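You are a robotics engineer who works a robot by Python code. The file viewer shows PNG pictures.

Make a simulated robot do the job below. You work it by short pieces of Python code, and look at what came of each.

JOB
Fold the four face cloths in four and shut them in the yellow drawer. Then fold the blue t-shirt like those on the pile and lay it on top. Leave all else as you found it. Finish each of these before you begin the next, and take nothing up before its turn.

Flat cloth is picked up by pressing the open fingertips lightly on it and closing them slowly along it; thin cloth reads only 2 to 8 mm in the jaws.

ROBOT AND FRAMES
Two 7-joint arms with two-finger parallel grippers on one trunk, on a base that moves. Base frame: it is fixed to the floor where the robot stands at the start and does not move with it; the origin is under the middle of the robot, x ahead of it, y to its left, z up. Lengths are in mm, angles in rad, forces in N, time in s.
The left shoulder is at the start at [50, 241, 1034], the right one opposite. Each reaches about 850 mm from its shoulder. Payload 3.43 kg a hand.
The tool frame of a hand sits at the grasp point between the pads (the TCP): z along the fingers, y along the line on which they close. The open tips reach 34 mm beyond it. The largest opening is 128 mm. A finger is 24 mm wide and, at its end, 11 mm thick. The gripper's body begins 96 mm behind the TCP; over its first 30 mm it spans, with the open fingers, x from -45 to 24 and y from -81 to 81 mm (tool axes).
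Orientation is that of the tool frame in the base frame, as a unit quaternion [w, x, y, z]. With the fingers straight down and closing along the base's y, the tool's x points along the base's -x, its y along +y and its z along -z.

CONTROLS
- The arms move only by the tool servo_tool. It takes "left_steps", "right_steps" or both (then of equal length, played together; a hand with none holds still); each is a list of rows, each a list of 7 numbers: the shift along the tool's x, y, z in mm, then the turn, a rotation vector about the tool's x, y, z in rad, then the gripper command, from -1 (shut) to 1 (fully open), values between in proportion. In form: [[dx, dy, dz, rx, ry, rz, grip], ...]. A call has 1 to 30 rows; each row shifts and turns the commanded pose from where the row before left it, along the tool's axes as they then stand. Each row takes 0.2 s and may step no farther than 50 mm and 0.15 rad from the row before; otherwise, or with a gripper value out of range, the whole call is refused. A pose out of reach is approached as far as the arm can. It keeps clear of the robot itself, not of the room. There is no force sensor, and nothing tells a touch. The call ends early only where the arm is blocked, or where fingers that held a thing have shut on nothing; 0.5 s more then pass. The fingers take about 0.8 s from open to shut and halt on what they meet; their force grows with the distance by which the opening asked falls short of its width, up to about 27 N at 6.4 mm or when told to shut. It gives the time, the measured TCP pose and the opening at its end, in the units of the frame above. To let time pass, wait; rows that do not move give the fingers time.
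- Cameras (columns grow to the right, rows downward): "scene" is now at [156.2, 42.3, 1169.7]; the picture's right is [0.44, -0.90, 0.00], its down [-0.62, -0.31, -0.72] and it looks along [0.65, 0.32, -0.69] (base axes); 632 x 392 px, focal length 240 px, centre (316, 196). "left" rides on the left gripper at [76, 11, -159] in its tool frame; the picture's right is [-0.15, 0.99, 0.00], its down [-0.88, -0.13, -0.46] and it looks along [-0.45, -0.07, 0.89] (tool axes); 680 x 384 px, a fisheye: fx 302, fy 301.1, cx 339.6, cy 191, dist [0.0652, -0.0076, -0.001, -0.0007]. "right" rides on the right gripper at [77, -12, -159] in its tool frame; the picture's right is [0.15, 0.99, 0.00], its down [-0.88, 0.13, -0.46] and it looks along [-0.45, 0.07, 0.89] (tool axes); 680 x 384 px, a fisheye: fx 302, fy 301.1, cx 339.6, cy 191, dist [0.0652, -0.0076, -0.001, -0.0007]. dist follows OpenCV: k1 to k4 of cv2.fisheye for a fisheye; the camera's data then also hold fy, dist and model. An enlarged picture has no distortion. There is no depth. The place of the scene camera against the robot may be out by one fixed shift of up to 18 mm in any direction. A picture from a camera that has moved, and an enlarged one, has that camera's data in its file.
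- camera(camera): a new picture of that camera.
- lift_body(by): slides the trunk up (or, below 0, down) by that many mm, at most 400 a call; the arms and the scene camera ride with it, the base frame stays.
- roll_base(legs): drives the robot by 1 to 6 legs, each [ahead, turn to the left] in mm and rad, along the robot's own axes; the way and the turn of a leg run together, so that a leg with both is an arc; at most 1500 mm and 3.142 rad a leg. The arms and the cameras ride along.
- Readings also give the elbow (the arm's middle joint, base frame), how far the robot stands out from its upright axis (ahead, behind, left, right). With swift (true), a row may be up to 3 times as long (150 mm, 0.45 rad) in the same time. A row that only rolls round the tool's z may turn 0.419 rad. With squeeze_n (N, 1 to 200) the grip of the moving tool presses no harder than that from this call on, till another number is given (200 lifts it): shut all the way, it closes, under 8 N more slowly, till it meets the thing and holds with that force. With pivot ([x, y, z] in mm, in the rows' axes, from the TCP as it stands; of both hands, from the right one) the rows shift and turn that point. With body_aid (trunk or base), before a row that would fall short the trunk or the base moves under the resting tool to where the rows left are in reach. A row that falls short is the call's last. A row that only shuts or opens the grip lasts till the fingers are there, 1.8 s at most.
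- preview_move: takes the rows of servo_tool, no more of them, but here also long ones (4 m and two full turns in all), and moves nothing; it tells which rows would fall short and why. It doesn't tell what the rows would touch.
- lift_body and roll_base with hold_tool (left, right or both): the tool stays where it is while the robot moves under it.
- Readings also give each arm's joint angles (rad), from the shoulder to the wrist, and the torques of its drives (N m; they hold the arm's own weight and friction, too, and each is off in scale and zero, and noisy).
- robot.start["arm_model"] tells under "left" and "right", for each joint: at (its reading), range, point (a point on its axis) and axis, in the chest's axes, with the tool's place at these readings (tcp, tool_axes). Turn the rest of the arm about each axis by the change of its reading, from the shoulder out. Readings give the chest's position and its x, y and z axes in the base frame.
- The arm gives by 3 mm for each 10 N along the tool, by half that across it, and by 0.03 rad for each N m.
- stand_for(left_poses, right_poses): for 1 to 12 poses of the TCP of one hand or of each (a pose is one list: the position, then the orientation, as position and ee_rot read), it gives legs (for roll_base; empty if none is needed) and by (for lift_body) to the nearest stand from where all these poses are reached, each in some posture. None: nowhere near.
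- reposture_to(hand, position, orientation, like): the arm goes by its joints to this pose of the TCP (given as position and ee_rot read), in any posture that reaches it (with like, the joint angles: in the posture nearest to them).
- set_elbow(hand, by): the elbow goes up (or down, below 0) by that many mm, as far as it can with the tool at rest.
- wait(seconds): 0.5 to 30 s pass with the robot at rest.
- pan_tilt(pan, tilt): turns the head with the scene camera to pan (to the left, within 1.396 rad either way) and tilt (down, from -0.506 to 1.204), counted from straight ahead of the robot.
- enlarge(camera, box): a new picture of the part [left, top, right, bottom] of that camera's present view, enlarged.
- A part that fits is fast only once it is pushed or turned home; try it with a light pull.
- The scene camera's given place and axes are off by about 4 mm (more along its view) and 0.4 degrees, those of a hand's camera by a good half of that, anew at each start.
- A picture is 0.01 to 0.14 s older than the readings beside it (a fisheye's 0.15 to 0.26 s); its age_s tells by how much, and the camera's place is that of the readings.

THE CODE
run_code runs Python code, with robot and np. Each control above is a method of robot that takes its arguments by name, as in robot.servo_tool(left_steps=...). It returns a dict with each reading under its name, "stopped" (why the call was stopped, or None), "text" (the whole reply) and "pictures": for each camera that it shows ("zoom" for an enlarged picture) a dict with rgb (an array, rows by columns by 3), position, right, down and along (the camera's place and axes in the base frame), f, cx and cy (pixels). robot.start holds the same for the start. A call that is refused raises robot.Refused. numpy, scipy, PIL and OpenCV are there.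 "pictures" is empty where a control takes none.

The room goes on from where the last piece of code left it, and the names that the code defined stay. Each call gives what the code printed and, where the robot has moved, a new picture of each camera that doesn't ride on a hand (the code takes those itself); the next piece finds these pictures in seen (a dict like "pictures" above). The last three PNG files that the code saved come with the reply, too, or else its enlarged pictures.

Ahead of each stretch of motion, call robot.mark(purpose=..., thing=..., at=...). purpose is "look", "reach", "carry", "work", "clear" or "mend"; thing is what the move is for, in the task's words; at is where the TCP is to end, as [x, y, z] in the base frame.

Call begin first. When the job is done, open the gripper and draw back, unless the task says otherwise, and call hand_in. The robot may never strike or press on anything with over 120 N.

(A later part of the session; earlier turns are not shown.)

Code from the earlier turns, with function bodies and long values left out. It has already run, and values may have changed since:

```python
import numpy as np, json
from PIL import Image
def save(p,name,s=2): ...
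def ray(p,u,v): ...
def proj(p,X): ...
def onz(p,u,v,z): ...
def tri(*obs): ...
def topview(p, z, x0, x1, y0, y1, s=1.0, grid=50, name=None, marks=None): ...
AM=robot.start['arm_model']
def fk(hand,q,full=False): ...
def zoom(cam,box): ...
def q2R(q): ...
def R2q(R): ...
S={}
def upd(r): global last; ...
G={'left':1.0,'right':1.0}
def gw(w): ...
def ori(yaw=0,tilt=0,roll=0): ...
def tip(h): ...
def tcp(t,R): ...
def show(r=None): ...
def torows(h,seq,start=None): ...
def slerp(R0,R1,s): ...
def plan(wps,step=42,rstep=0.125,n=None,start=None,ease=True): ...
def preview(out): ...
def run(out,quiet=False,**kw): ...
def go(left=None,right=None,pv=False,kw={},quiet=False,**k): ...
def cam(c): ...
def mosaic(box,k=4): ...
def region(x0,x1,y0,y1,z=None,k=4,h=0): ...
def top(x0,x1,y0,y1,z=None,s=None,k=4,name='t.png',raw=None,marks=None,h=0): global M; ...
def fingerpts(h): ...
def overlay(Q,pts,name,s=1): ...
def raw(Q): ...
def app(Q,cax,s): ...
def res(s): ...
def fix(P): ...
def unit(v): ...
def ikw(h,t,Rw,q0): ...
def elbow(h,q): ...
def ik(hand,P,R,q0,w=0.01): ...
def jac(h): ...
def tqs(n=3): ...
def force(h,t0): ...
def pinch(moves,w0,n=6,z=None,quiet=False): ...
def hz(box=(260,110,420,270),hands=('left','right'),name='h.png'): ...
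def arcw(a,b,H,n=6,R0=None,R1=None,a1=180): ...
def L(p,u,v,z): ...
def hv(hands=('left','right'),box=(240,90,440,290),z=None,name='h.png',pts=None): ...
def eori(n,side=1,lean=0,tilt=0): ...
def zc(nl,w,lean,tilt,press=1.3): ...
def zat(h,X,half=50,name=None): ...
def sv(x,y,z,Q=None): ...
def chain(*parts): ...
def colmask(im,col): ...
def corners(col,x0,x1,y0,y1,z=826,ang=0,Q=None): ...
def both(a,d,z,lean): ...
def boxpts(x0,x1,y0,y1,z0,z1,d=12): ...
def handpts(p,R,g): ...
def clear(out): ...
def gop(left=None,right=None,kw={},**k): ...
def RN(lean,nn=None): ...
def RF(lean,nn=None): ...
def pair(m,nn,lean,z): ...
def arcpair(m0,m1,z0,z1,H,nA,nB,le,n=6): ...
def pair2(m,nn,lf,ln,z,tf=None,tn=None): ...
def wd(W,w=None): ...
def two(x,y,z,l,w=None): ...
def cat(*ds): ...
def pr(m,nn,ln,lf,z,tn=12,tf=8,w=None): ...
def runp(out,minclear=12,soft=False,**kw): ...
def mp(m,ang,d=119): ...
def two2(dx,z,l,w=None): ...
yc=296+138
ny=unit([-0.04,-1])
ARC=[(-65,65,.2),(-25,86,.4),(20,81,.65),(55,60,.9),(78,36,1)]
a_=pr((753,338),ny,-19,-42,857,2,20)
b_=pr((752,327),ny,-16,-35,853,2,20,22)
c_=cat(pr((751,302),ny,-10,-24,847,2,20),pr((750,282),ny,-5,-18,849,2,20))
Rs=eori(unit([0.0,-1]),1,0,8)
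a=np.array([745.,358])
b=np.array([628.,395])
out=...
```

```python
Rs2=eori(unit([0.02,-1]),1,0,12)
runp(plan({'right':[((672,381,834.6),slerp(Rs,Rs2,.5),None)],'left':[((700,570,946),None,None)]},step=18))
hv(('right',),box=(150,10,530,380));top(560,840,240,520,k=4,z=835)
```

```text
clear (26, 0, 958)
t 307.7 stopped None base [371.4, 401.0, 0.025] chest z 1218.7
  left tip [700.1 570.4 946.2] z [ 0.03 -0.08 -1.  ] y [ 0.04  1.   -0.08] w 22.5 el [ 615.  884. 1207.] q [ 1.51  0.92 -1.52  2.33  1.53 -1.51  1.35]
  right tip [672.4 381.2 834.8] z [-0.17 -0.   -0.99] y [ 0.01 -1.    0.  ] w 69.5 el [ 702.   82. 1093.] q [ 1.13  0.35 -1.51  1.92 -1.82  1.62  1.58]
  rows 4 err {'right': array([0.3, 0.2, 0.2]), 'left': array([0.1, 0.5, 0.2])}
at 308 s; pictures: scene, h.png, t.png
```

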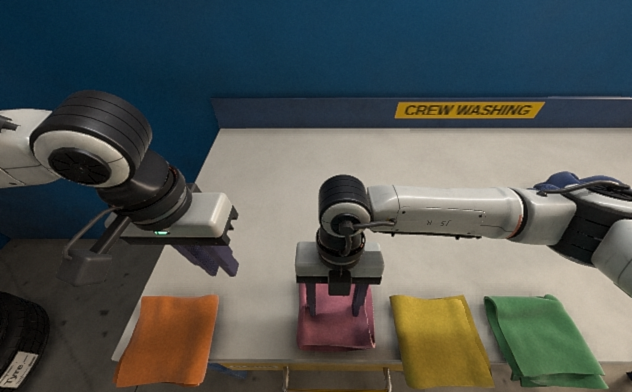

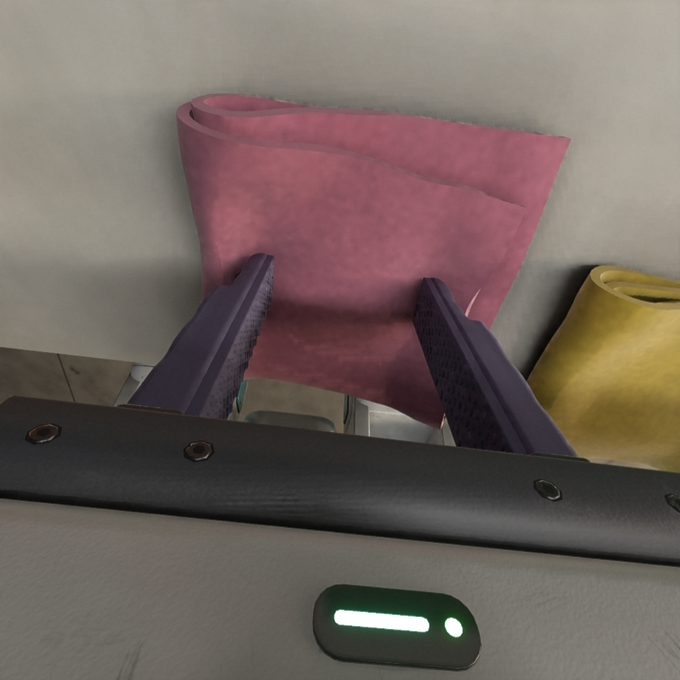

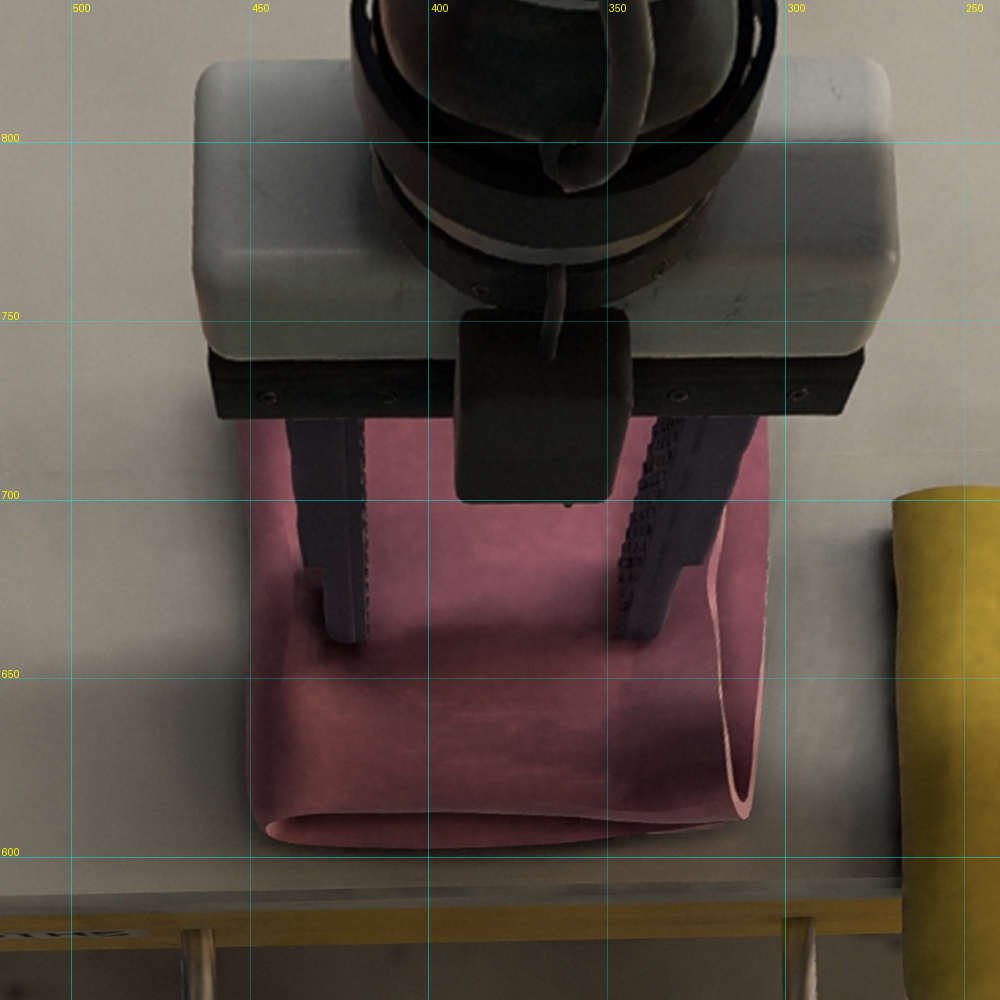

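```python
runp(chain(({'right':[((623,440,835),Rs2,None)],'left':[((700,680,950),None,None)]},dict(step=22)),
 ({'right':[((628,435,875),None,None),((700,300,960),eori(unit([0.5,-1]),1,0,0),40)],'left':[((700,690,955),None,None),((720,740,965),eori(unit([-0.6,-1]),-1,0,0),None)]},dict(step=35))))
robot.mark(purpose="reach", thing="yellow drawer", at=[552,315,745])
upd(robot.roll_base(legs=[[-415,0]]));show()
M=mosaic([170,150,540,330],3.4);save(M,'a.png',1)
topview(M,833,500,800,-120,800,1.4,name='t.png')
```

```text
clear (58, 0, 957)
t 311.0 stopped None base [371.4, 401.0, 0.025] chest z 1221.2
  left tip [719.9 739.7 964.7] z [-0.  0. -1.] y [ 0.51  0.86 -0.  ] w 22.5 el [ 501.  944. 1218.] q [ 1.51  1.34 -1.46  2.18  1.59 -1.63  0.28]
  right tip [699.7 299.  957.4] z [-0.01  0.   -1.  ] y [ 0.45 -0.89 -0.  ] w 39.6 el [ 693.    0. 1190.] q [ 1.44  0.64 -1.41  2.24 -1.6   1.7   1.14]
  rows 14 err {'right': array([-0.1, -1. , -2.6]), 'left': array([ 0. , -0.3, -0.3])}
t 313.4 stopped None base [-40.0, 393.4, 0.024] chest z 1221.2
  left tip [304.1 728.2 965.1] z [ 0.  0. -1.] y [0.51 0.86 0.  ] w 22.5 el [  86.  933. 1218.] q [ 1.51  1.34 -1.46  2.18  1.59 -1.63  0.28]
  right tip [283.2 287.7 958.1] z [-0. -0. -1.] y [ 0.45 -0.9  -0.  ] w 39.6 el [ 278.  -10. 1190.] q [ 1.44  0.64 -1.41  2.24 -1.6   1.7   1.15]
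at 313 s; pictures: scene, a.png, t.png
```

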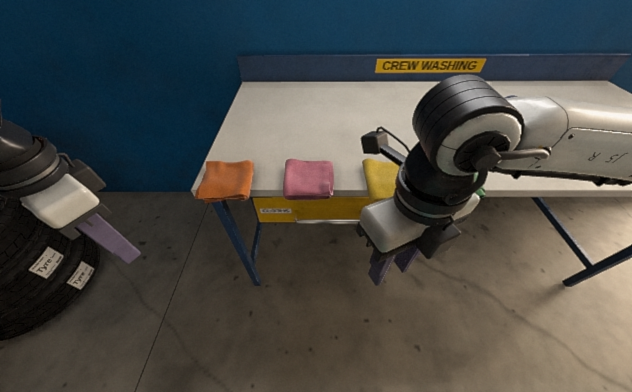

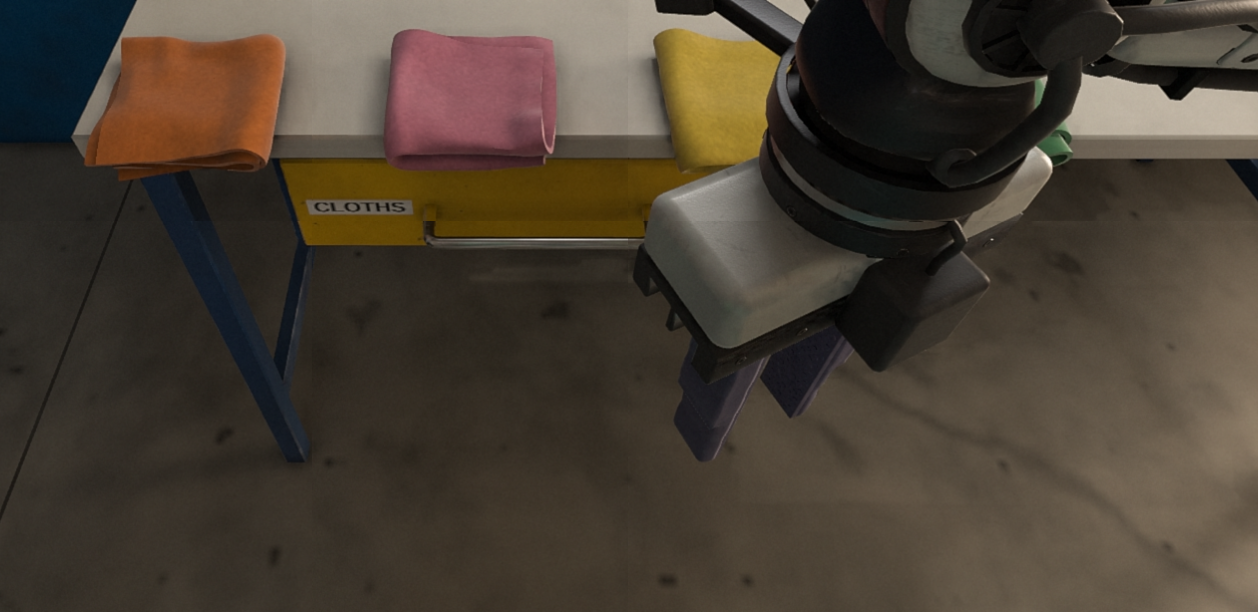

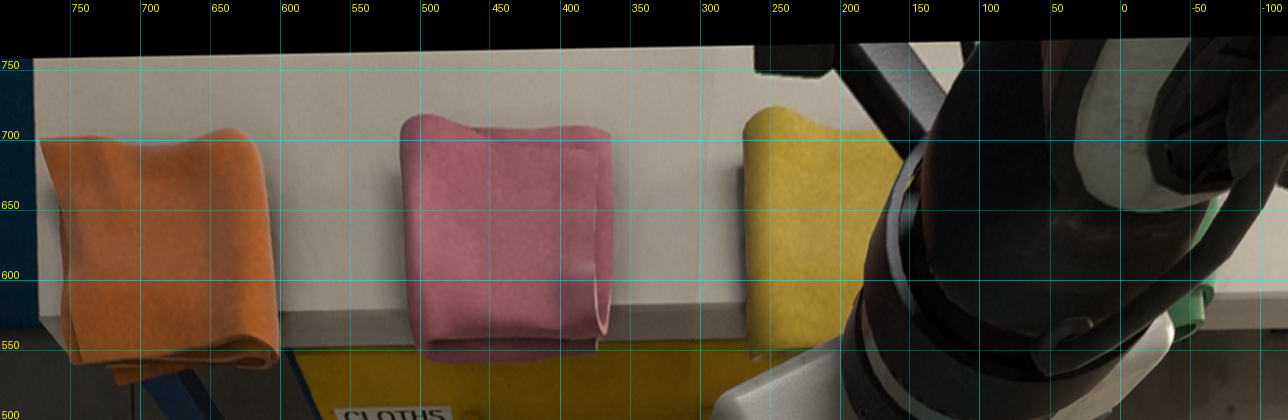

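```python
show()
P=cam('scene')
save(P,'a.png',2)
```

```text
t 313.4 stopped None base [-40.0, 393.4, 0.024] chest z 1221.2
  left tip [304.1 728.2 965.1] z [ 0.  0. -1.] y [0.51 0.86 0.  ] w 22.5 el [  86.  933. 1218.] q [ 1.51  1.34 -1.46  2.18  1.59 -1.63  0.28]
  right tip [283.2 287.7 958.1] z [-0. -0. -1.] y [ 0.45 -0.9  -0.  ] w 39.6 el [ 278.  -10. 1190.] q [ 1.44  0.64 -1.41  2.24 -1.6   1.7   1.15]
at 313 s; pictures: a.png
```

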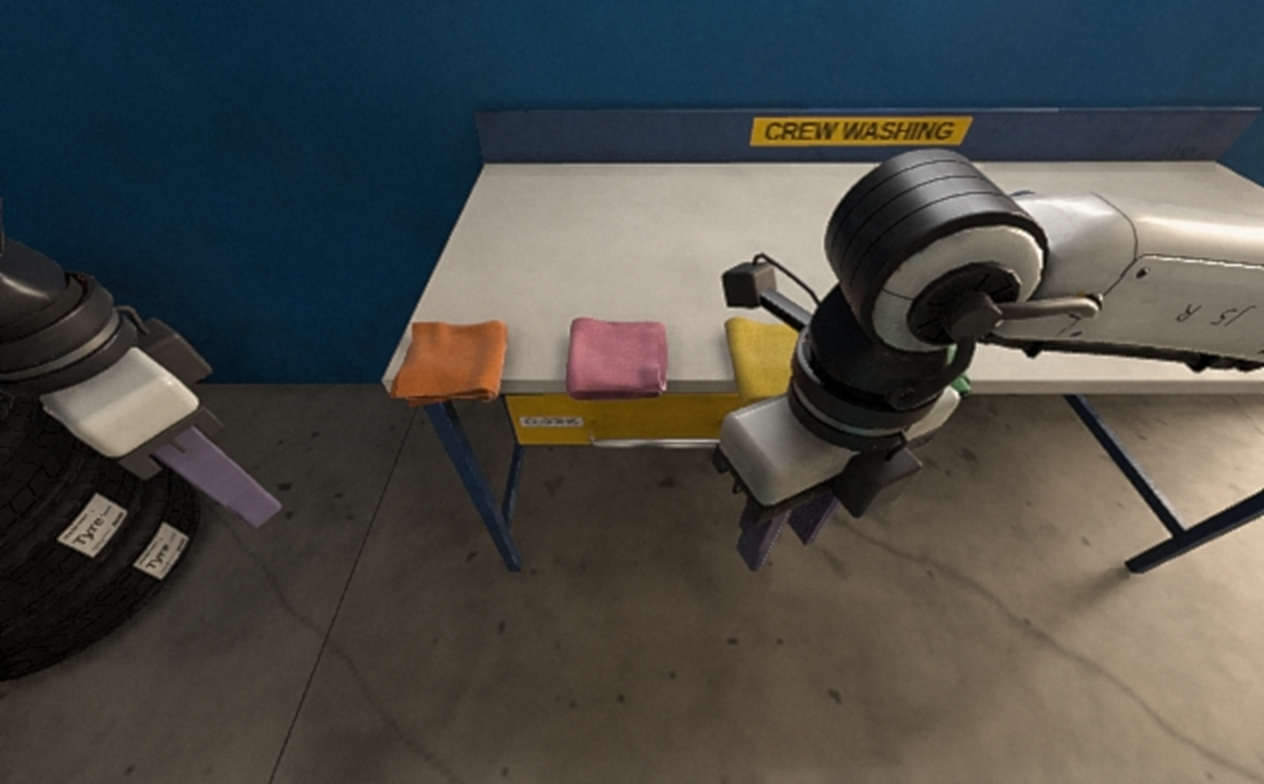

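```python
for lean in [0,15,30,45,60]:
    R=eori([1,0],1,lean); print(lean, np.round(R,2).T.tolist())
R=eori([1,0],-1,60); print(np.round(R,2).T.tolist())
print(S['left']['R'].T.round(2),S['right']['R'].T.round(2))
print(S.keys())
Z=zoom('scene',[230,150,430,260]); save(Z,'a.png',1)
```

```text
0 [[-0.0, 1.0, 0.0], [1.0, 0.0, 0.0], [0.0, 0.0, -1.0]]
15 [[-0.0, 1.0, -0.0], [0.97, 0.0, 0.26], [0.26, 0.0, -0.97]]
30 [[-0.0, 1.0, -0.0], [0.87, 0.0, 0.5], [0.5, 0.0, -0.87]]
45 [[-0.0, 1.0, -0.0], [0.71, 0.0, 0.71], [0.71, 0.0, -0.71]]
60 [[-0.0, 1.0, -0.0], [0.5, 0.0, 0.87], [0.87, 0.0, -0.5]]
[[-0.0, -1.0, -0.0], [-0.5, 0.0, -0.87], [0.87, 0.0, -0.5]]
[[-0.86  0.51  0.  ]
 [ 0.51  0.86  0.  ]
 [ 0.    0.   -1.  ]] [[ 0.9   0.45 -0.  ]
 [ 0.45 -0.9  -0.  ]
 [-0.   -0.   -1.  ]]
dict_keys(['left', 'right', 'base', 'chest', 'cax'])
at 313 s; pictures: a.png
```

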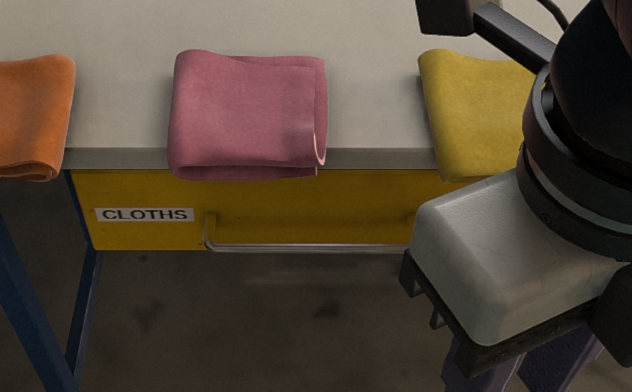

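```python
nT=np.array([np.cos(0.022),np.sin(0.022)])
Rh=eori(nT,1,22)
bar=np.array([553,318,727.])
zf=Rh[:,2]
o=chain(({'right':[((440,310,880),slerp(S['right']['R'],Rh,0.75),32),(bar-50*zf,Rh,30)]},{}),({'right':[(bar+16*zf,Rh,30)]},{}),({'right':[(bar+16*zf-300*np.r_[nT,0],Rh,0)]},{}))
print(preview(o),clear(o))
```

```text
every row is in reach (229, 7, 802)
at 313 s; pictures: scene
```

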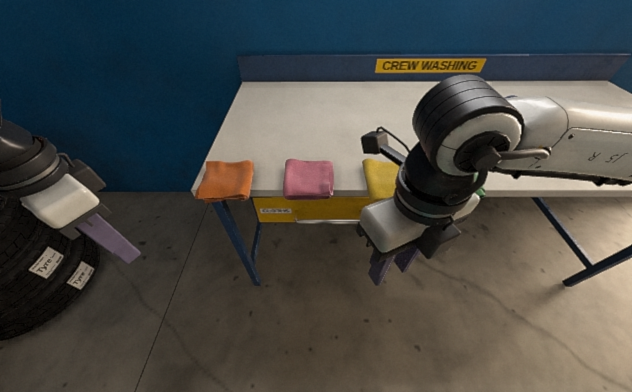

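```python
robot.mark(purpose='reach',thing='yellow drawer',at=tcp(bar+16*zf,Rh).round().tolist())
gop(right=[((440,310,880),slerp(S['right']['R'],Rh,0.75),32),(bar-45*zf,Rh,30)])
Ph=cam('right'); save(Ph,'a.png',2)
hv(('right',),box=(220,70,460,310),pts=[bar+np.array([-0.022*d,d,0]) for d in range(-40,160,20)])
```

```text
clear (229, 7, 858)
t 316.4 stopped None base [-39.8, 393.4, 0.024] chest z 1221.2
  left tip [305.2 728.1 964.7] z [-0.  0. -1.] y [ 0.51  0.86 -0.  ] w 22.5 el [  87.  933. 1218.] q [ 1.51  1.34 -1.46  2.18  1.59 -1.63  0.28]
  right tip [537.5 317.6 768.1] z [ 0.37  0.01 -0.93] y [0.93 0.02 0.37] w 29.6 el [ 299.   71. 1124.] q [ 1.25  0.35 -1.76  1.38 -2.21  1.08 -0.31]
  rows 13 err {'right': array([ 1.5,  0.1, -0.5])}
at 316 s; pictures: scene, a.png, h.png
```

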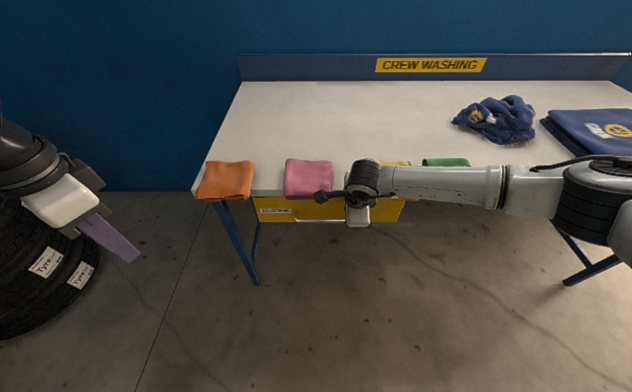

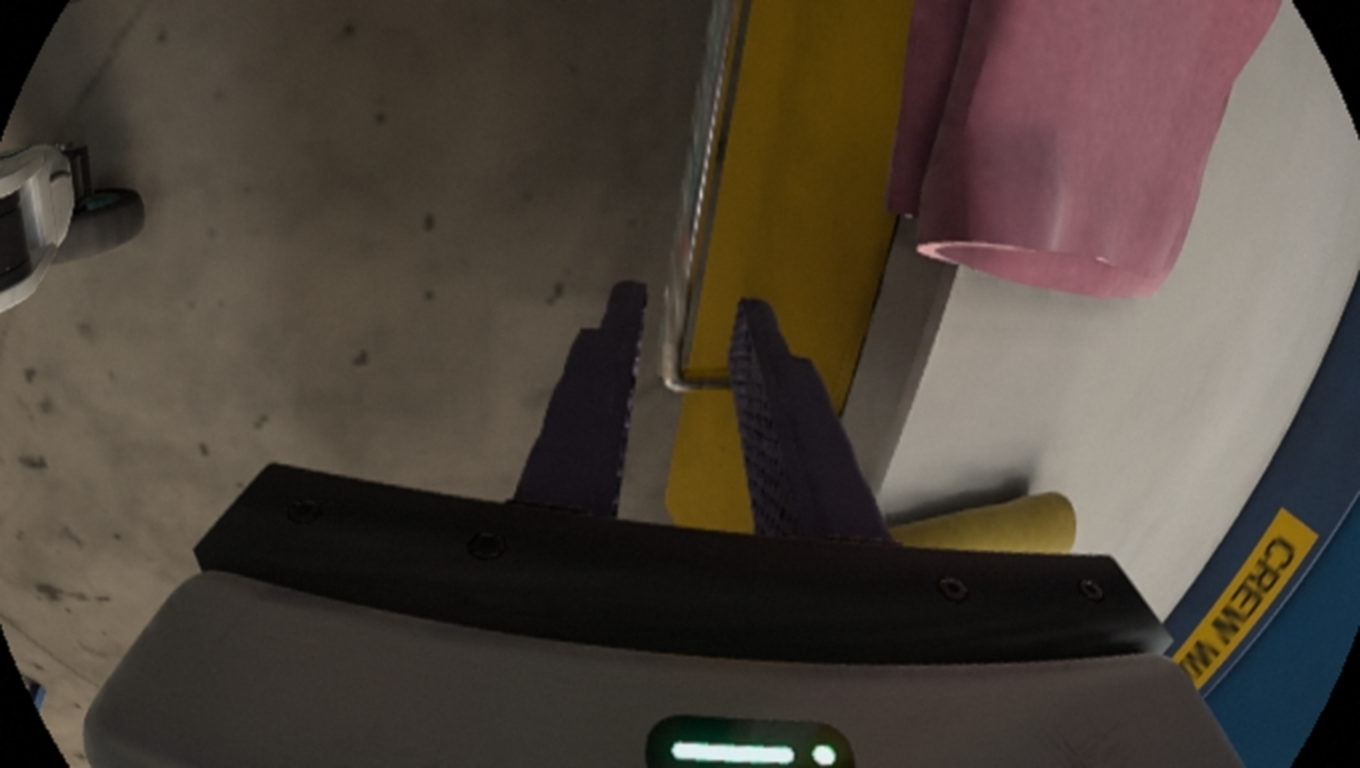

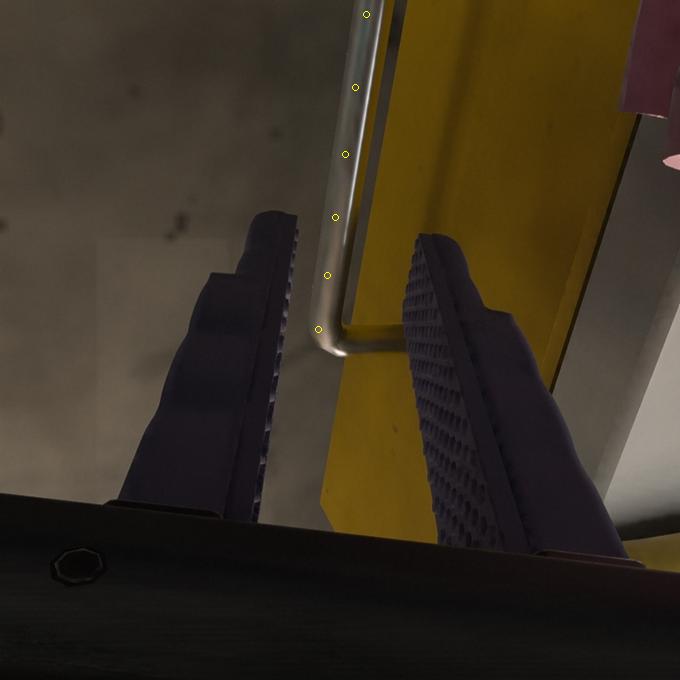

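```python
gop(right=[(bar+16*zf+[-1,0,0],Rh,26)],n=3)
r=upd(robot.servo_tool(right_steps=[[0,0,0,0,0,0,-1]],squeeze_n=200)); G['right']=-1; show(r)
tq0=S['right']['tq'].copy()
hv(('right',),box=(220,70,460,310))
robot.mark(purpose='work',thing='yellow drawer',at=tcp(bar+16*zf-290*np.r_[nT,0],Rh).round().tolist())
t0h=tip('right').copy()
gop(right=[(t0h-120*np.r_[nT,0],Rh,None)],step=25)
print(force('right',tq0))
```

```text
clear (298, 0, 802)
t 317.3 stopped None base [-39.8, 393.4, 0.024] chest z 1221.2
  left tip [305.3 728.1 964.7] z [-0.  0. -1.] y [ 0.51  0.86 -0.  ] w 22.5 el [  87.  933. 1218.] q [ 1.51  1.34 -1.46  2.18  1.59 -1.63  0.28]
  right tip [557.4 317.7 711.8] z [ 0.37  0.   -0.93] y [0.93 0.02 0.37] w 26.7 el [ 294.  101. 1095.] q [ 1.16  0.25 -1.78  1.12 -2.21  0.95 -0.4 ]
  rows 3 err {'right': array([-0.5, -0.4, -0.3])}
t 318.1 stopped None base [-39.7, 393.4, 0.024] chest z 1221.2
  left tip [305.4 728.2 964.6] z [-0.  0. -1.] y [ 0.51  0.86 -0.  ] w 22.5 el [  87.  933. 1218.] q [ 1.51  1.34 -1.46  2.18  1.59 -1.63  0.28]
  right tip [559.  317.7 712.5] z [ 0.38  0.01 -0.92] y [0.92 0.02 0.38] w 11.7 el [ 294.  100. 1095.] q [ 1.16  0.25 -1.78  1.13 -2.23  0.95 -0.38]
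clear (287, 5, 801)
t 319.7 stopped None base [-39.8, 393.4, 0.024] chest z 1220.5
  left tip [305.7 728.1 964.5] z [-0. -0. -1.] y [ 0.51  0.86 -0.  ] w 22.5 el [  87.  933. 1217.] q [ 1.51  1.34 -1.45  2.18  1.6  -1.63  0.28]
  right tip [442.3 315.4 712.6] z [ 0.38  0.01 -0.93] y [0.93 0.02 0.38] w 11.8 el [ 277.   48. 1091.] q [ 1.13  0.43 -1.86  1.64 -2.47  1.12 -0.01]
  rows 6 err {'right': array([3.2, 0.3, 0.1])}
[ 8.2  2.2 -4.4]
at 320 s; pictures: scene, h.png
```

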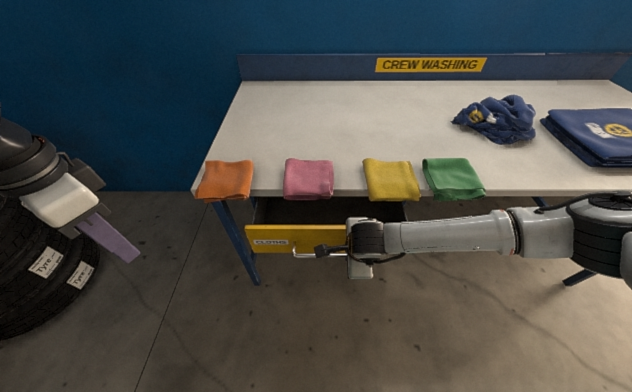

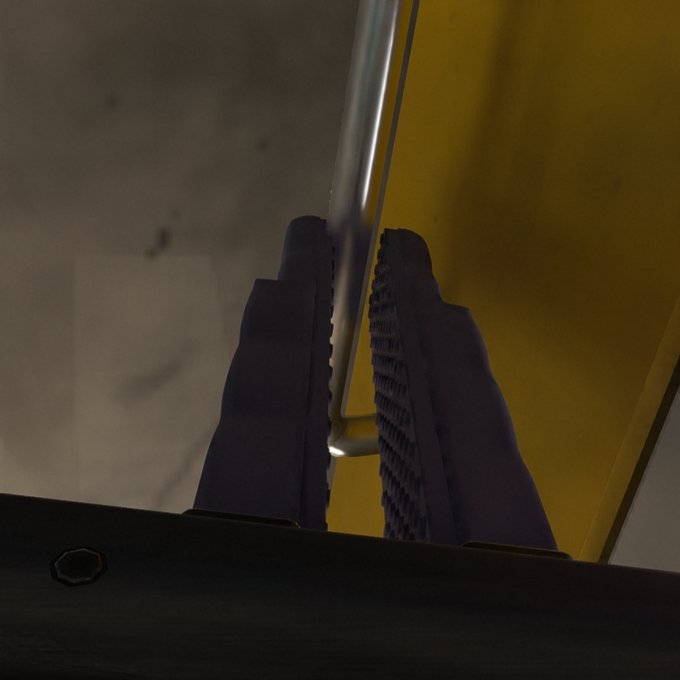

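```python
gop(right=[(t0h-250*np.r_[nT,0],Rh,None)],step=22)
print(force('right',tq0))
Z=zoom('scene',[200,140,480,330]); save(Z,'a.png',1.5)
```

```text
clear (275, 4, 802)
t 321.5 stopped None base [-39.8, 393.4, 0.024] chest z 1221.0
  left tip [305.7 728.2 964.4] z [-0.  0. -1.] y [ 0.51  0.86 -0.  ] w 22.5 el [  87.  933. 1218.] q [ 1.51  1.34 -1.46  2.18  1.59 -1.63  0.28]
  right tip [310.  312.7 712.8] z [ 0.38  0.01 -0.93] y [0.93 0.02 0.38] w 11.8 el [ 253.   29. 1063.] q [ 1.01  0.48 -1.96  2.02 -2.73  1.36  0.29]
  rows 7 err {'right': array([0.9, 0.4, 0.3])}
[12.7  6.1 -8.6]
Traceback (most recent call last):
  File "code106", line 3, in <module>
    Z=zoom('scene',[200,140,480,330]); save(Z,'a.png',1.5)
                                       ~~~~^^^^^^^^^^^^^^^
  File "code1", line 10, in save
    im=Image.fromarray(p['rgb']); im=im.resize((im.width*s,im.height*s),Image.LANCZOS); im.save(name)
                                     ~~~~~~~~~^^^^^^^^^^^^^^^^^^^^^^^^^^^^^^^^^^^^^^^^
TypeError: 'float' object cannot be interpreted as an integer
at 321 s; pictures: scene, 814_zoom.png
```

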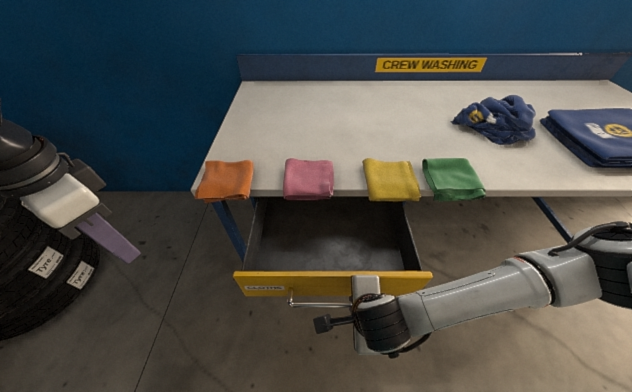

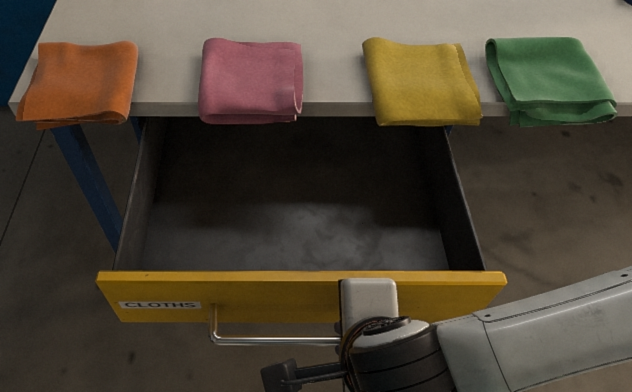

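```python
tq1=S['right']['tq'].copy()
gop(right=[(t0h-305*np.r_[nT,0],Rh,None)],n=6,ease=False)
print(force('right',tq1))
Z=zoom('scene',[200,140,480,330]); save(Z,'a.png',2)
```

```text
clear (279, 0, 802)
t 323.0 stopped None base [-39.8, 393.4, 0.024] chest z 1221.0
  left tip [305.7 728.3 964.4] z [-0. -0. -1.] y [ 0.51  0.86 -0.  ] w 22.5 el [  87.  933. 1218.] q [ 1.51  1.34 -1.46  2.18  1.59 -1.63  0.28]
  right tip [253.5 311.6 712.8] z [ 0.37  0.01 -0.93] y [0.93 0.02 0.37] w 11.8 el [ 240.   31. 1044.] q [ 0.93  0.48 -2.01  2.13 -2.83  1.48  0.38]
  rows 6 err {'right': array([-0.5,  0.5,  0.4])}
[ 1.4  1.9 -1.5]
at 323 s; pictures: scene, a.png
```

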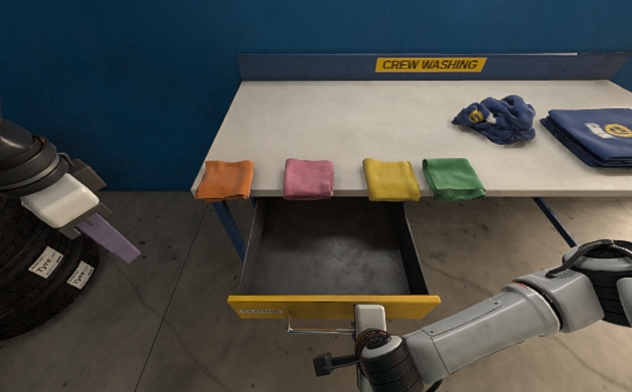

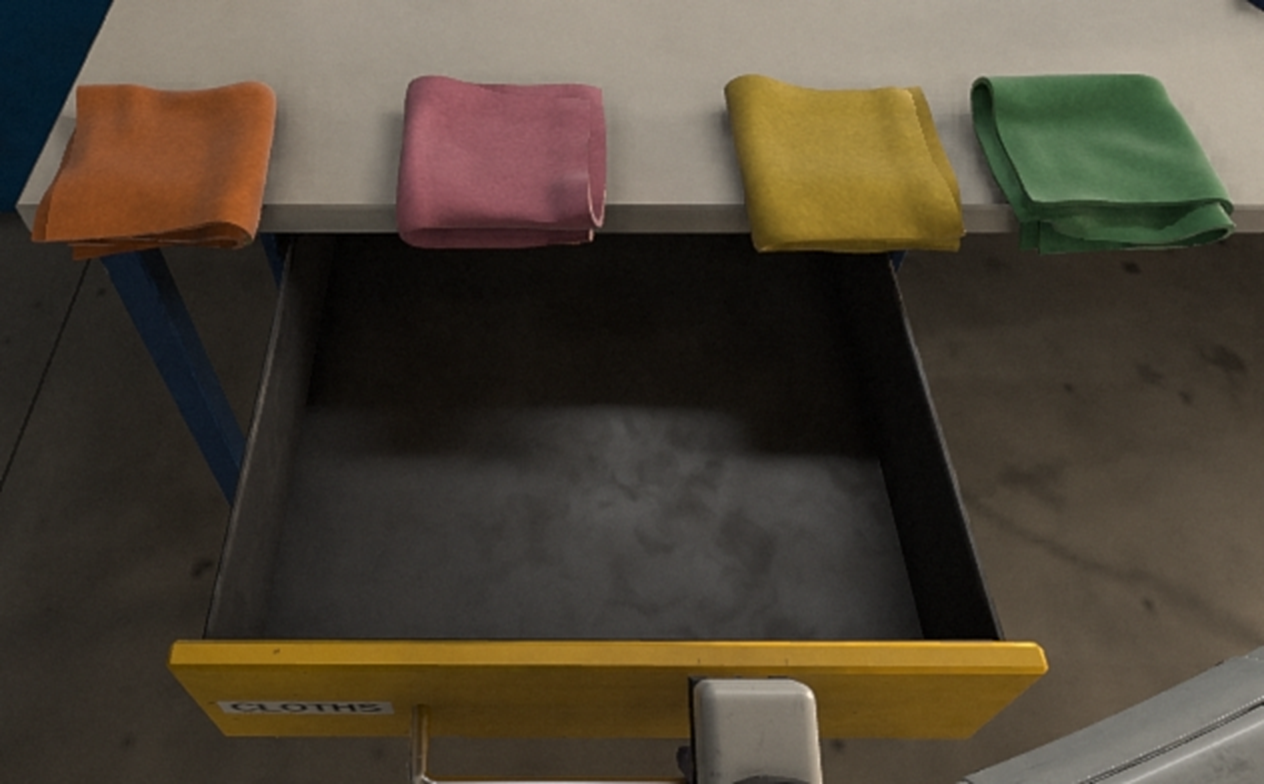

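```python
def rayof(P,u,v):
    a=onz(P,u,v,0.0);o=np.array(P['position'],float);d=a-o;return o,d/np.linalg.norm(d)
def onplane(P,u,v,n,c):
    o,d=rayof(P,u,v);n=np.array(n,float);return o+d*(c-n@o)/(n@d)
```

```text
at 323 s; pictures: none, as the robot has not moved
```

```python
Zf=fix(Z)
n3=np.r_[nT,0]
cf=n3@(np.array([588,318,0])-305*n3)
for nm,(u,v) in dict(tl=(170,662),tr=(1047,668),bl=(224,736),br=(972,737)).items():
    print(nm,onplane(Zf,u/2,v/2,n3,cf).round())
for z in (785,790):
  print(z,[onz(Zf,u/2,v/2,z).round() for u,v in [(175,641),(1040,644),(600,641),(600,664)]])
for z in (770,775,780):
  print(z,[onz(Zf,u/2,v/2,z).round() for u,v in [(207,635),(291,240),(1001,638),(890,258)]])
for z in (670,680,690):
  print(z,[onz(Zf,u/2,v/2,z).round() for u,v in [(880,460),(920,638),(308,405),(268,630)]])
Z2=zoom('scene',[190,150,350,215]);Z3=zoom('scene',[345,150,505,215])
Image.fromarray(np.vstack([Z2['rgb'],Z3['rgb']])).resize((1264,2*(Z2['rgb'].shape[0]+Z3['rgb'].shape[0]))).save('a.png')
top(500,760,-120,800,z=835)
```

```text
tl [277. 589. 816.]
tr [287. 145. 809.]
bl [277. 594. 683.]
br [287. 142. 684.]
785 [array([298., 601., 785.]), array([307., 133., 785.]), array([303., 370., 785.]), array([291., 370., 785.])]
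790 [array([296., 599., 790.]), array([305., 136., 790.]), array([301., 370., 790.]), array([290., 371., 790.])]
770 [array([306., 589., 770.]), array([599., 597., 770.]), array([315., 147., 770.]), array([591., 149., 770.])]
775 [array([305., 587., 775.]), array([595., 595., 775.]), array([313., 149., 775.]), array([586., 152., 775.])]
780 [array([303., 586., 780.]), array([590., 593., 780.]), array([312., 151., 780.]), array([582., 154., 780.])]
670 [array([479., 154., 670.]), array([350., 155., 670.]), array([516., 587., 670.]), array([345., 583., 670.])]
680 [array([473., 158., 680.]), array([346., 158., 680.]), array([510., 584., 680.]), array([341., 580., 680.])]
690 [array([468., 162., 690.]), array([343., 162., 690.]), array([504., 581., 690.]), array([338., 578., 690.])]
at 323 s; pictures: a.png, t.png
```

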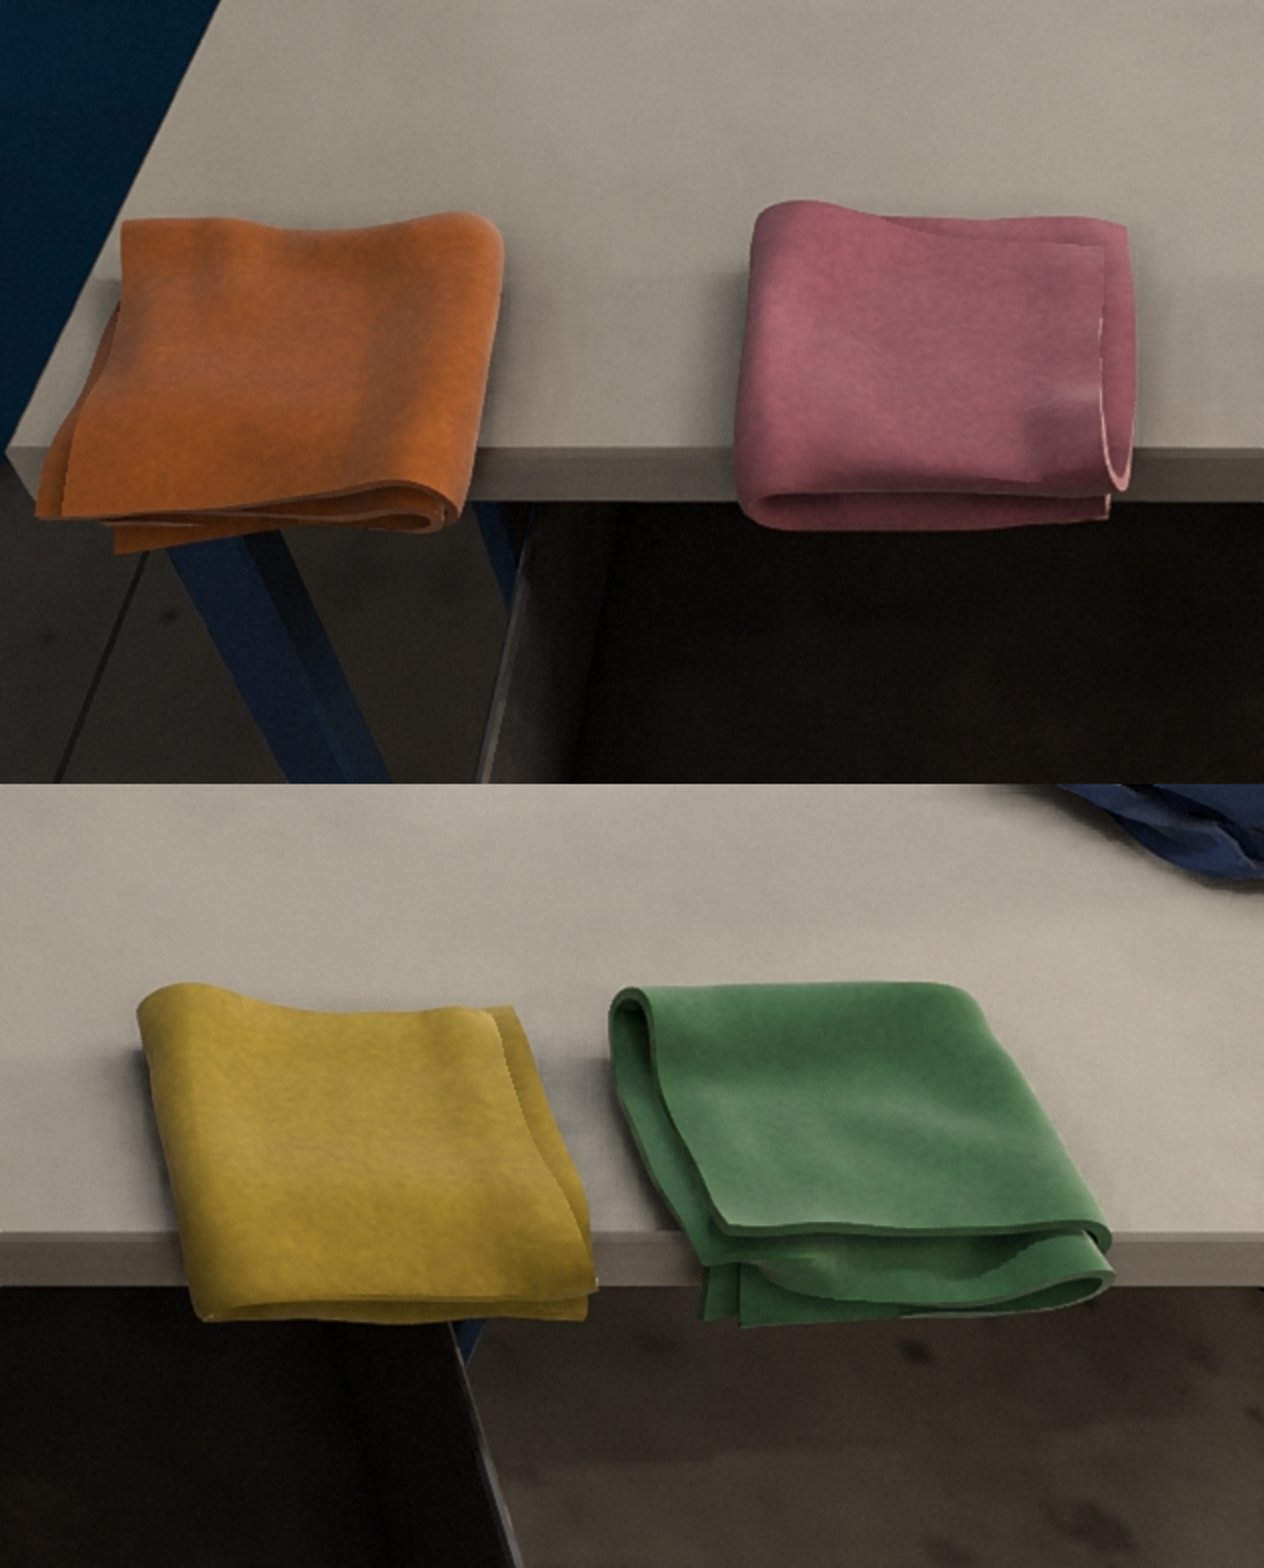

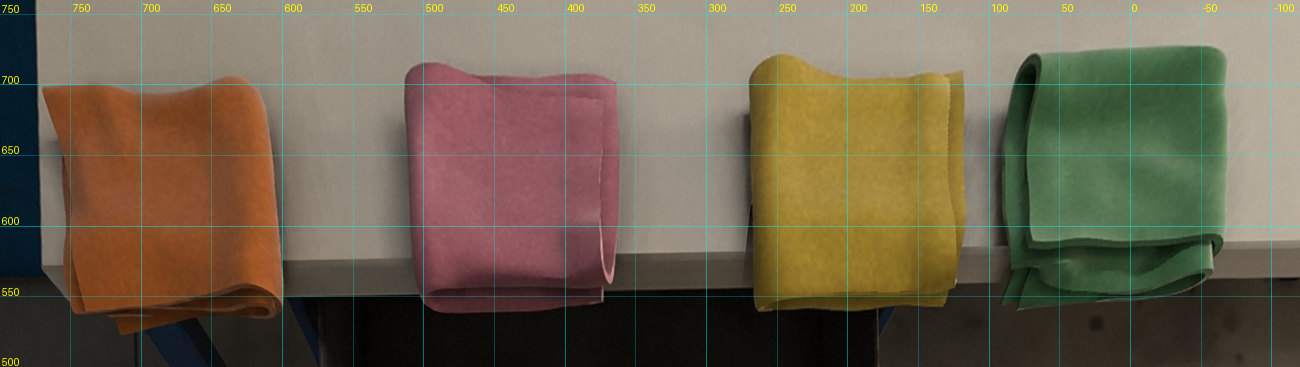

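```python
def Eedge(y): return 598-0.02*y
def Rl(l,side=1): return eori(nT,side,l)
def picksq(h,y,yd,side,zfl=668,dz=0,dx=0):
    g=np.array([Eedge(y)-2+dx,y,831+dz]);R=Rl(60,side)
    return dict(pre=(g-60*R[:,2],R,80),g=(g,R,80),
      up=[((g[0]-25,y+(yd-y)*.15,890),R,None),((535,y+(yd-y)*.6,925),R,None)],
      dn=[((530,yd,850),R,None),((520,yd,zfl+112),Rl(50,side),None),((480,yd,zfl+62),Rl(32,side),None),((437,yd,zfl+17),Rl(15,side),None)])
for sideL in (1,-1):
  for (yl,yr) in ((438,193),(680,10)):
    a=picksq('left',yl,472,sideL);b=picksq('right',yr,262,1)
    for h,s in(('left',a),('right',b)):
        q=S[h]['q'];o=[]
        for t,R,w in [s['pre'],s['g']]+s['up']+s['dn']:
            q,e,er=ikw(h,np.array(t,float),R,q);o.append((round(e),round(er,2)))
            if t is s['g'][0] or t is s['dn'][-1][0]: print(sideL,h,np.round(t),q.round(2))
        print('   ',o)
print(AM['left']['range'],AM['right']['range'])
```

```text
1 left [587. 438. 831.] [ 1.25  0.2  -2.    1.48  0.11 -1.21  0.39]
1 left [437 472 685] [ 1.17  0.3  -1.94  1.44  0.91 -1.02 -0.11]
    [(0, np.float64(0.0)), (0, np.float64(0.0)), (0, np.float64(0.0)), (0, np.float64(0.0)), (0, np.float64(0.0)), (0, np.float64(0.0)), (0, np.float64(0.0)), (0, np.float64(0.0))]
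1 right [592. 193. 831.] [ 1.69  0.36 -2.55  1.69 -2.84  0.98  0.73]
1 right [437 262 685] [ 1.54  0.23 -2.55  1.57 -2.1   0.59  0.21]
    [(23, np.float64(0.15)), (21, np.float64(0.14)), (15, np.float64(0.1)), (8, np.float64(0.05)), (13, np.float64(0.08)), (6, np.float64(0.04)), (0, np.float64(0.0)), (0, np.float64(0.0))]
1 left [582. 680. 831.] [ 1.09  0.9  -1.77  1.71 -0.16 -0.82  0.24]
1 left [437 472 685] [ 0.99  0.34 -1.68  1.44  0.77 -1.15 -0.25]
    [(0, np.float64(0.0)), (0, np.float64(0.0)), (0, np.float64(0.0)), (0, np.float64(0.0)), (0, np.float64(0.0)), (0, np.float64(0.0)), (0, np.float64(0.0)), (0, np.float64(0.0))]
1 right [596.  10. 831.] [ 0.14  0.79 -0.33  1.6  -2.81  0.51 -1.03]
1 right [437 262 685] [ 1.54  0.23 -2.55  1.57 -2.1   0.59  0.21]
    [(0, np.float64(0.0)), (0, np.float64(0.0)), (0, np.float64(0.0)), (18, np.float64(0.12)), (13, np.float64(0.08)), (6, np.float64(0.04)), (0, np.float64(0.0)), (0, np.float64(0.0))]
-1 left [587. 438. 831.] [ 0.7   0.23 -1.25  1.48 -0.28 -1.16  2.93]
-1 left [437 472 685] [ 0.63  0.28 -1.15  1.44  0.46 -1.36  2.59]
    [(0, np.float64(0.0)), (0, np.float64(0.0)), (0, np.float64(0.0)), (0, np.float64(0.0)), (0, np.float64(0.0)), (0, np.float64(0.0)), (0, np.float64(0.0)), (0, np.float64(0.0))]
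-1 right [592. 193. 831.] [ 1.69  0.36 -2.55  1.69 -2.84  0.98  0.73]
-1 right [437 262 685] [ 1.54  0.23 -2.55  1.57 -2.1   0.59  0.21]
    [(23, np.float64(0.15)), (21, np.float64(0.14)), (15, np.float64(0.1)), (8, np.float64(0.05)), (13, np.float64(0.08)), (6, np.float64(0.04)), (0, np.float64(0.0)), (0, np.float64(0.0))]
-1 left [582. 680. 831.] [ 1.35  0.83 -2.2   1.69  2.84  0.84  0.61]
-1 left [437 472 685] [ 0.17 -0.28 -0.23  1.44  2.84  1.43 -1.31]
    [(7, np.float64(0.05)), (7, np.float64(0.05)), (16, np.float64(0.11)), (1, np.float64(0.01)), (0, np.float64(0.0)), (0, np.float64(0.0)), (0, np.float64(0.0)), (0, np.float64(0.0))]
-1 right [596.  10. 831.] [ 0.14  0.79 -0.33  1.6  -2.81  0.51 -1.03]
-1 right [437 262 685] [ 1.54  0.23 -2.55  1.57 -2.1   0.59  0.21]
    [(0, np.float64(0.0)), (0, np.float64(0.0)), (0, np.float64(0.0)), (18, np.float64(0.12)), (13, np.float64(0.08)), (6, np.float64(0.04)), (0, np.float64(0.0)), (0, np.float64(0.0))]
[[-1.15192, 2.96706], [-0.40143, 2.56563], [-2.56563, 2.56563], [0.03491, 2.51327], [-2.86234, 2.86234], [-2.00713, 2.00713], [-3.00197, 3.00197]] [[-1.15192, 2.96706], [-0.40143, 2.56563], [-2.56563, 2.56563], [0.03491, 2.51327], [-2.86234, 2.86234], [-2.00713, 2.00713], [-3.00197, 3.00197]]
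at 323 s; pictures: none, as the robot has not moved
```

```python
Rr=Rl(60,-1)
qt,e,er=ikw('right',np.array([480,193,915.]),Rr,[1.0,0.7,-1.7,1.9,0.1,-1.0,-0.3]);print(qt.round(2),e,er)
qs,e,er=ikw('right',np.array([300,290,890.]),Rh,S['right']['q']);print(qs.round(2),e,er)
for a in np.linspace(0,1,11):
    T,R=fk('right',qs+a*(qt-qs));T=S['cax']@T+S['chest'];R=S['cax']@R
    H=handpts(T,R,0)
    print(round(a,1),(T+34*R[:,2]).round(),R[:,2].round(2),'minz',H[:,2].min().round())
for (yr) in (193,10):
    s=picksq('right',yr,262,-1);q=qt
    for t,R,w in [s['pre'],s['g']]+s['up']+s['dn']:
        q,e,er=ikw('right',np.array(t,float),R,q);print(np.round(t),q.round(2),round(e))
print(robot.preview_move(right_steps=torows('right',[(tcp([300,290,890.],Rh),Rh,0)]))['text'])
```

```text
[ 0.94  1.01 -1.58  2.29 -0.12 -1.28  0.04] 0.025220317126971335 7.008820352929552e-05
[ 1.27  0.61 -1.67  2.46 -2.31  1.7   0.26] 0.037837316585888965 8.764819631171628e-05
0.0 [300. 290. 890.] [ 0.37  0.01 -0.93] minz 872.0
0.1 [226. 338. 869.] [ 0.07  0.21 -0.97] minz 863.0
0.2 [160. 389. 886.] [-0.2   0.43 -0.88] minz 871.0
0.3 [124. 440. 934.] [-0.36  0.65 -0.67] minz 904.0
0.4 [130. 483. 996.] [-0.35  0.84 -0.41] minz 956.0
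0.5 [ 180.  507. 1052.] [-0.19  0.97 -0.17] minz 989.0
0.6 [ 263.  504. 1083.] [ 0.1   0.99 -0.02] minz 998.0
0.7 [ 356.  468. 1080.] [0.43 0.9  0.01] minz 993.0
0.8 [ 437.  399. 1042.] [ 0.72  0.69 -0.1 ] minz 972.0
0.9 [482. 303. 981.] [ 0.88  0.38 -0.29] minz 935.0
1.0 [480. 193. 915.] [ 0.87  0.02 -0.5 ] minz 874.0
[540. 192. 861.] [ 0.92  0.89 -1.58  1.98 -0.15 -1.09  0.08] 0
[592. 193. 831.] [ 0.94  0.78 -1.58  1.72 -0.14 -0.95  0.09] 0
[567. 203. 890.] [ 1.01  0.85 -1.56  1.95 -0.03 -1.1   0.01] 0
[535. 234. 925.] [ 1.04  0.82 -1.54  2.11  0.01 -1.29 -0.02] 0
[530 262 850] [ 0.91  0.68 -1.61  1.93 -0.17 -1.26  0.09] 0
[520 262 780] [ 0.89  0.63 -1.63  1.79 -0.02 -1.15  0.06] 0
[480 262 730] [ 0.92  0.61 -1.61  1.72  0.38 -1.13 -0.13] 0
[437 262 685] [ 0.92  0.55 -1.59  1.57  0.73 -1.13 -0.34] 0
[544.   9. 861.] [ 0.9   1.31 -1.56  1.85 -0.25 -0.56  0.21] 0
[596.  10. 831.] [ 0.92  1.13 -1.55  1.6  -0.25 -0.48  0.21] 0
[571.  48. 890.] [ 1.02  1.22 -1.58  1.88 -0.05 -0.66  0.04] 0
[535. 161. 925.] [ 1.06  1.05 -1.57  2.14  0.01 -1.09 -0.  ] 0
[530 262 850] [ 0.92  0.68 -1.62  1.93 -0.17 -1.26  0.1 ] 0
[520 262 780] [ 0.9   0.63 -1.64  1.79 -0.02 -1.15  0.06] 0
[480 262 730] [ 0.93  0.61 -1.62  1.72  0.38 -1.13 -0.12] 0
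[437 262 685] [ 0.93  0.55 -1.6   1.57  0.74 -1.13 -0.34] 0
every row is in reach
at 323 s; pictures: scene
```

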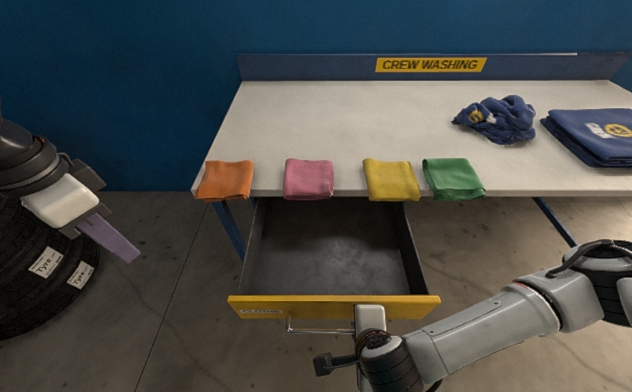

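```python
robot.mark(purpose='clear',thing='yellow drawer',at=tcp([420,250,900],Rl(32)).round().tolist())
th=tip('right').copy()
o=chain(({'right':[(th,Rh,28)]},dict(n=2,ease=False)),({'right':[(th-45*zf,Rh,30),((262,300,835),Rh,45),((420,250,900),Rl(32),80)]},{}))
runp(o)
robot.mark(purpose='reach',thing='yellow face cloth',at=tcp([592,193,831],Rr).round().tolist())
tt=np.array([500,193,895.])
qt,e,er=ikw('right',tt,Rr,[0.94,1.0,-1.58,2.2,-0.1,-1.2,0.0])
try:
    r=upd(robot.reposture_to(hand='right',position=tcp(tt,Rr).tolist(),orientation=list(R2q(Rr)),like=qt.tolist())); show(r); print(r['text'][:300])
except robot.Refused as e: print('refused',e)
```

```text
clear (255, 5, 802)
t 325.7 stopped None base [-39.8, 393.4, 0.024] chest z 1220.7
  left tip [305.2 728.2 964.6] z [-0.  0. -1.] y [ 0.51  0.86 -0.  ] w 22.5 el [  86.  933. 1218.] q [ 1.51  1.34 -1.46  2.18  1.59 -1.63  0.28]
  right tip [417.1 249.8 901.1] z [ 0.52  0.01 -0.85] y [0.85 0.03 0.52] w 79.6 el [ 244.  -50. 1163.] q [ 1.32  0.79 -1.66  2.28 -2.43  1.47 -0.02]
  rows 11 err {'right': array([-2.7, -0.1,  1.3])}
t 329.7 stopped None base [-39.8, 393.4, 0.024] chest z 1221.8
  left tip [305.3 728.2 964.6] z [-0.  0. -1.] y [ 0.51  0.86 -0.  ] w 22.5 el [  86.  933. 1218.] q [ 1.51  1.34 -1.46  2.18  1.59 -1.62  0.28]
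  right tip [500.2 192.8 894.5] z [ 0.87  0.02 -0.5 ] y [-0.5  -0.01 -0.87] w 79.6 el [ 175.  -88. 1106.] q [ 0.93  0.96 -1.58  2.18 -0.13 -1.22  0.05]
t: 329.7
left_position: [305.4, 728.2, 998.6]
left_ee_rot: [-0.001, 0.266, 0.964, 0.0]
left_gripper_width: 22.5
left_joint angles: [1.51, 1.337, -1.457, 2.18, 1.592, -1.625, 0.279]
left_joint torques: [8.37, -0.81, 4.96, -0.29, 0.05, 0.04, 0.14]
left_elbow: [86.0, 933.0, 1218.0]
right_position: [470
at 330 s; pictures: scene
```

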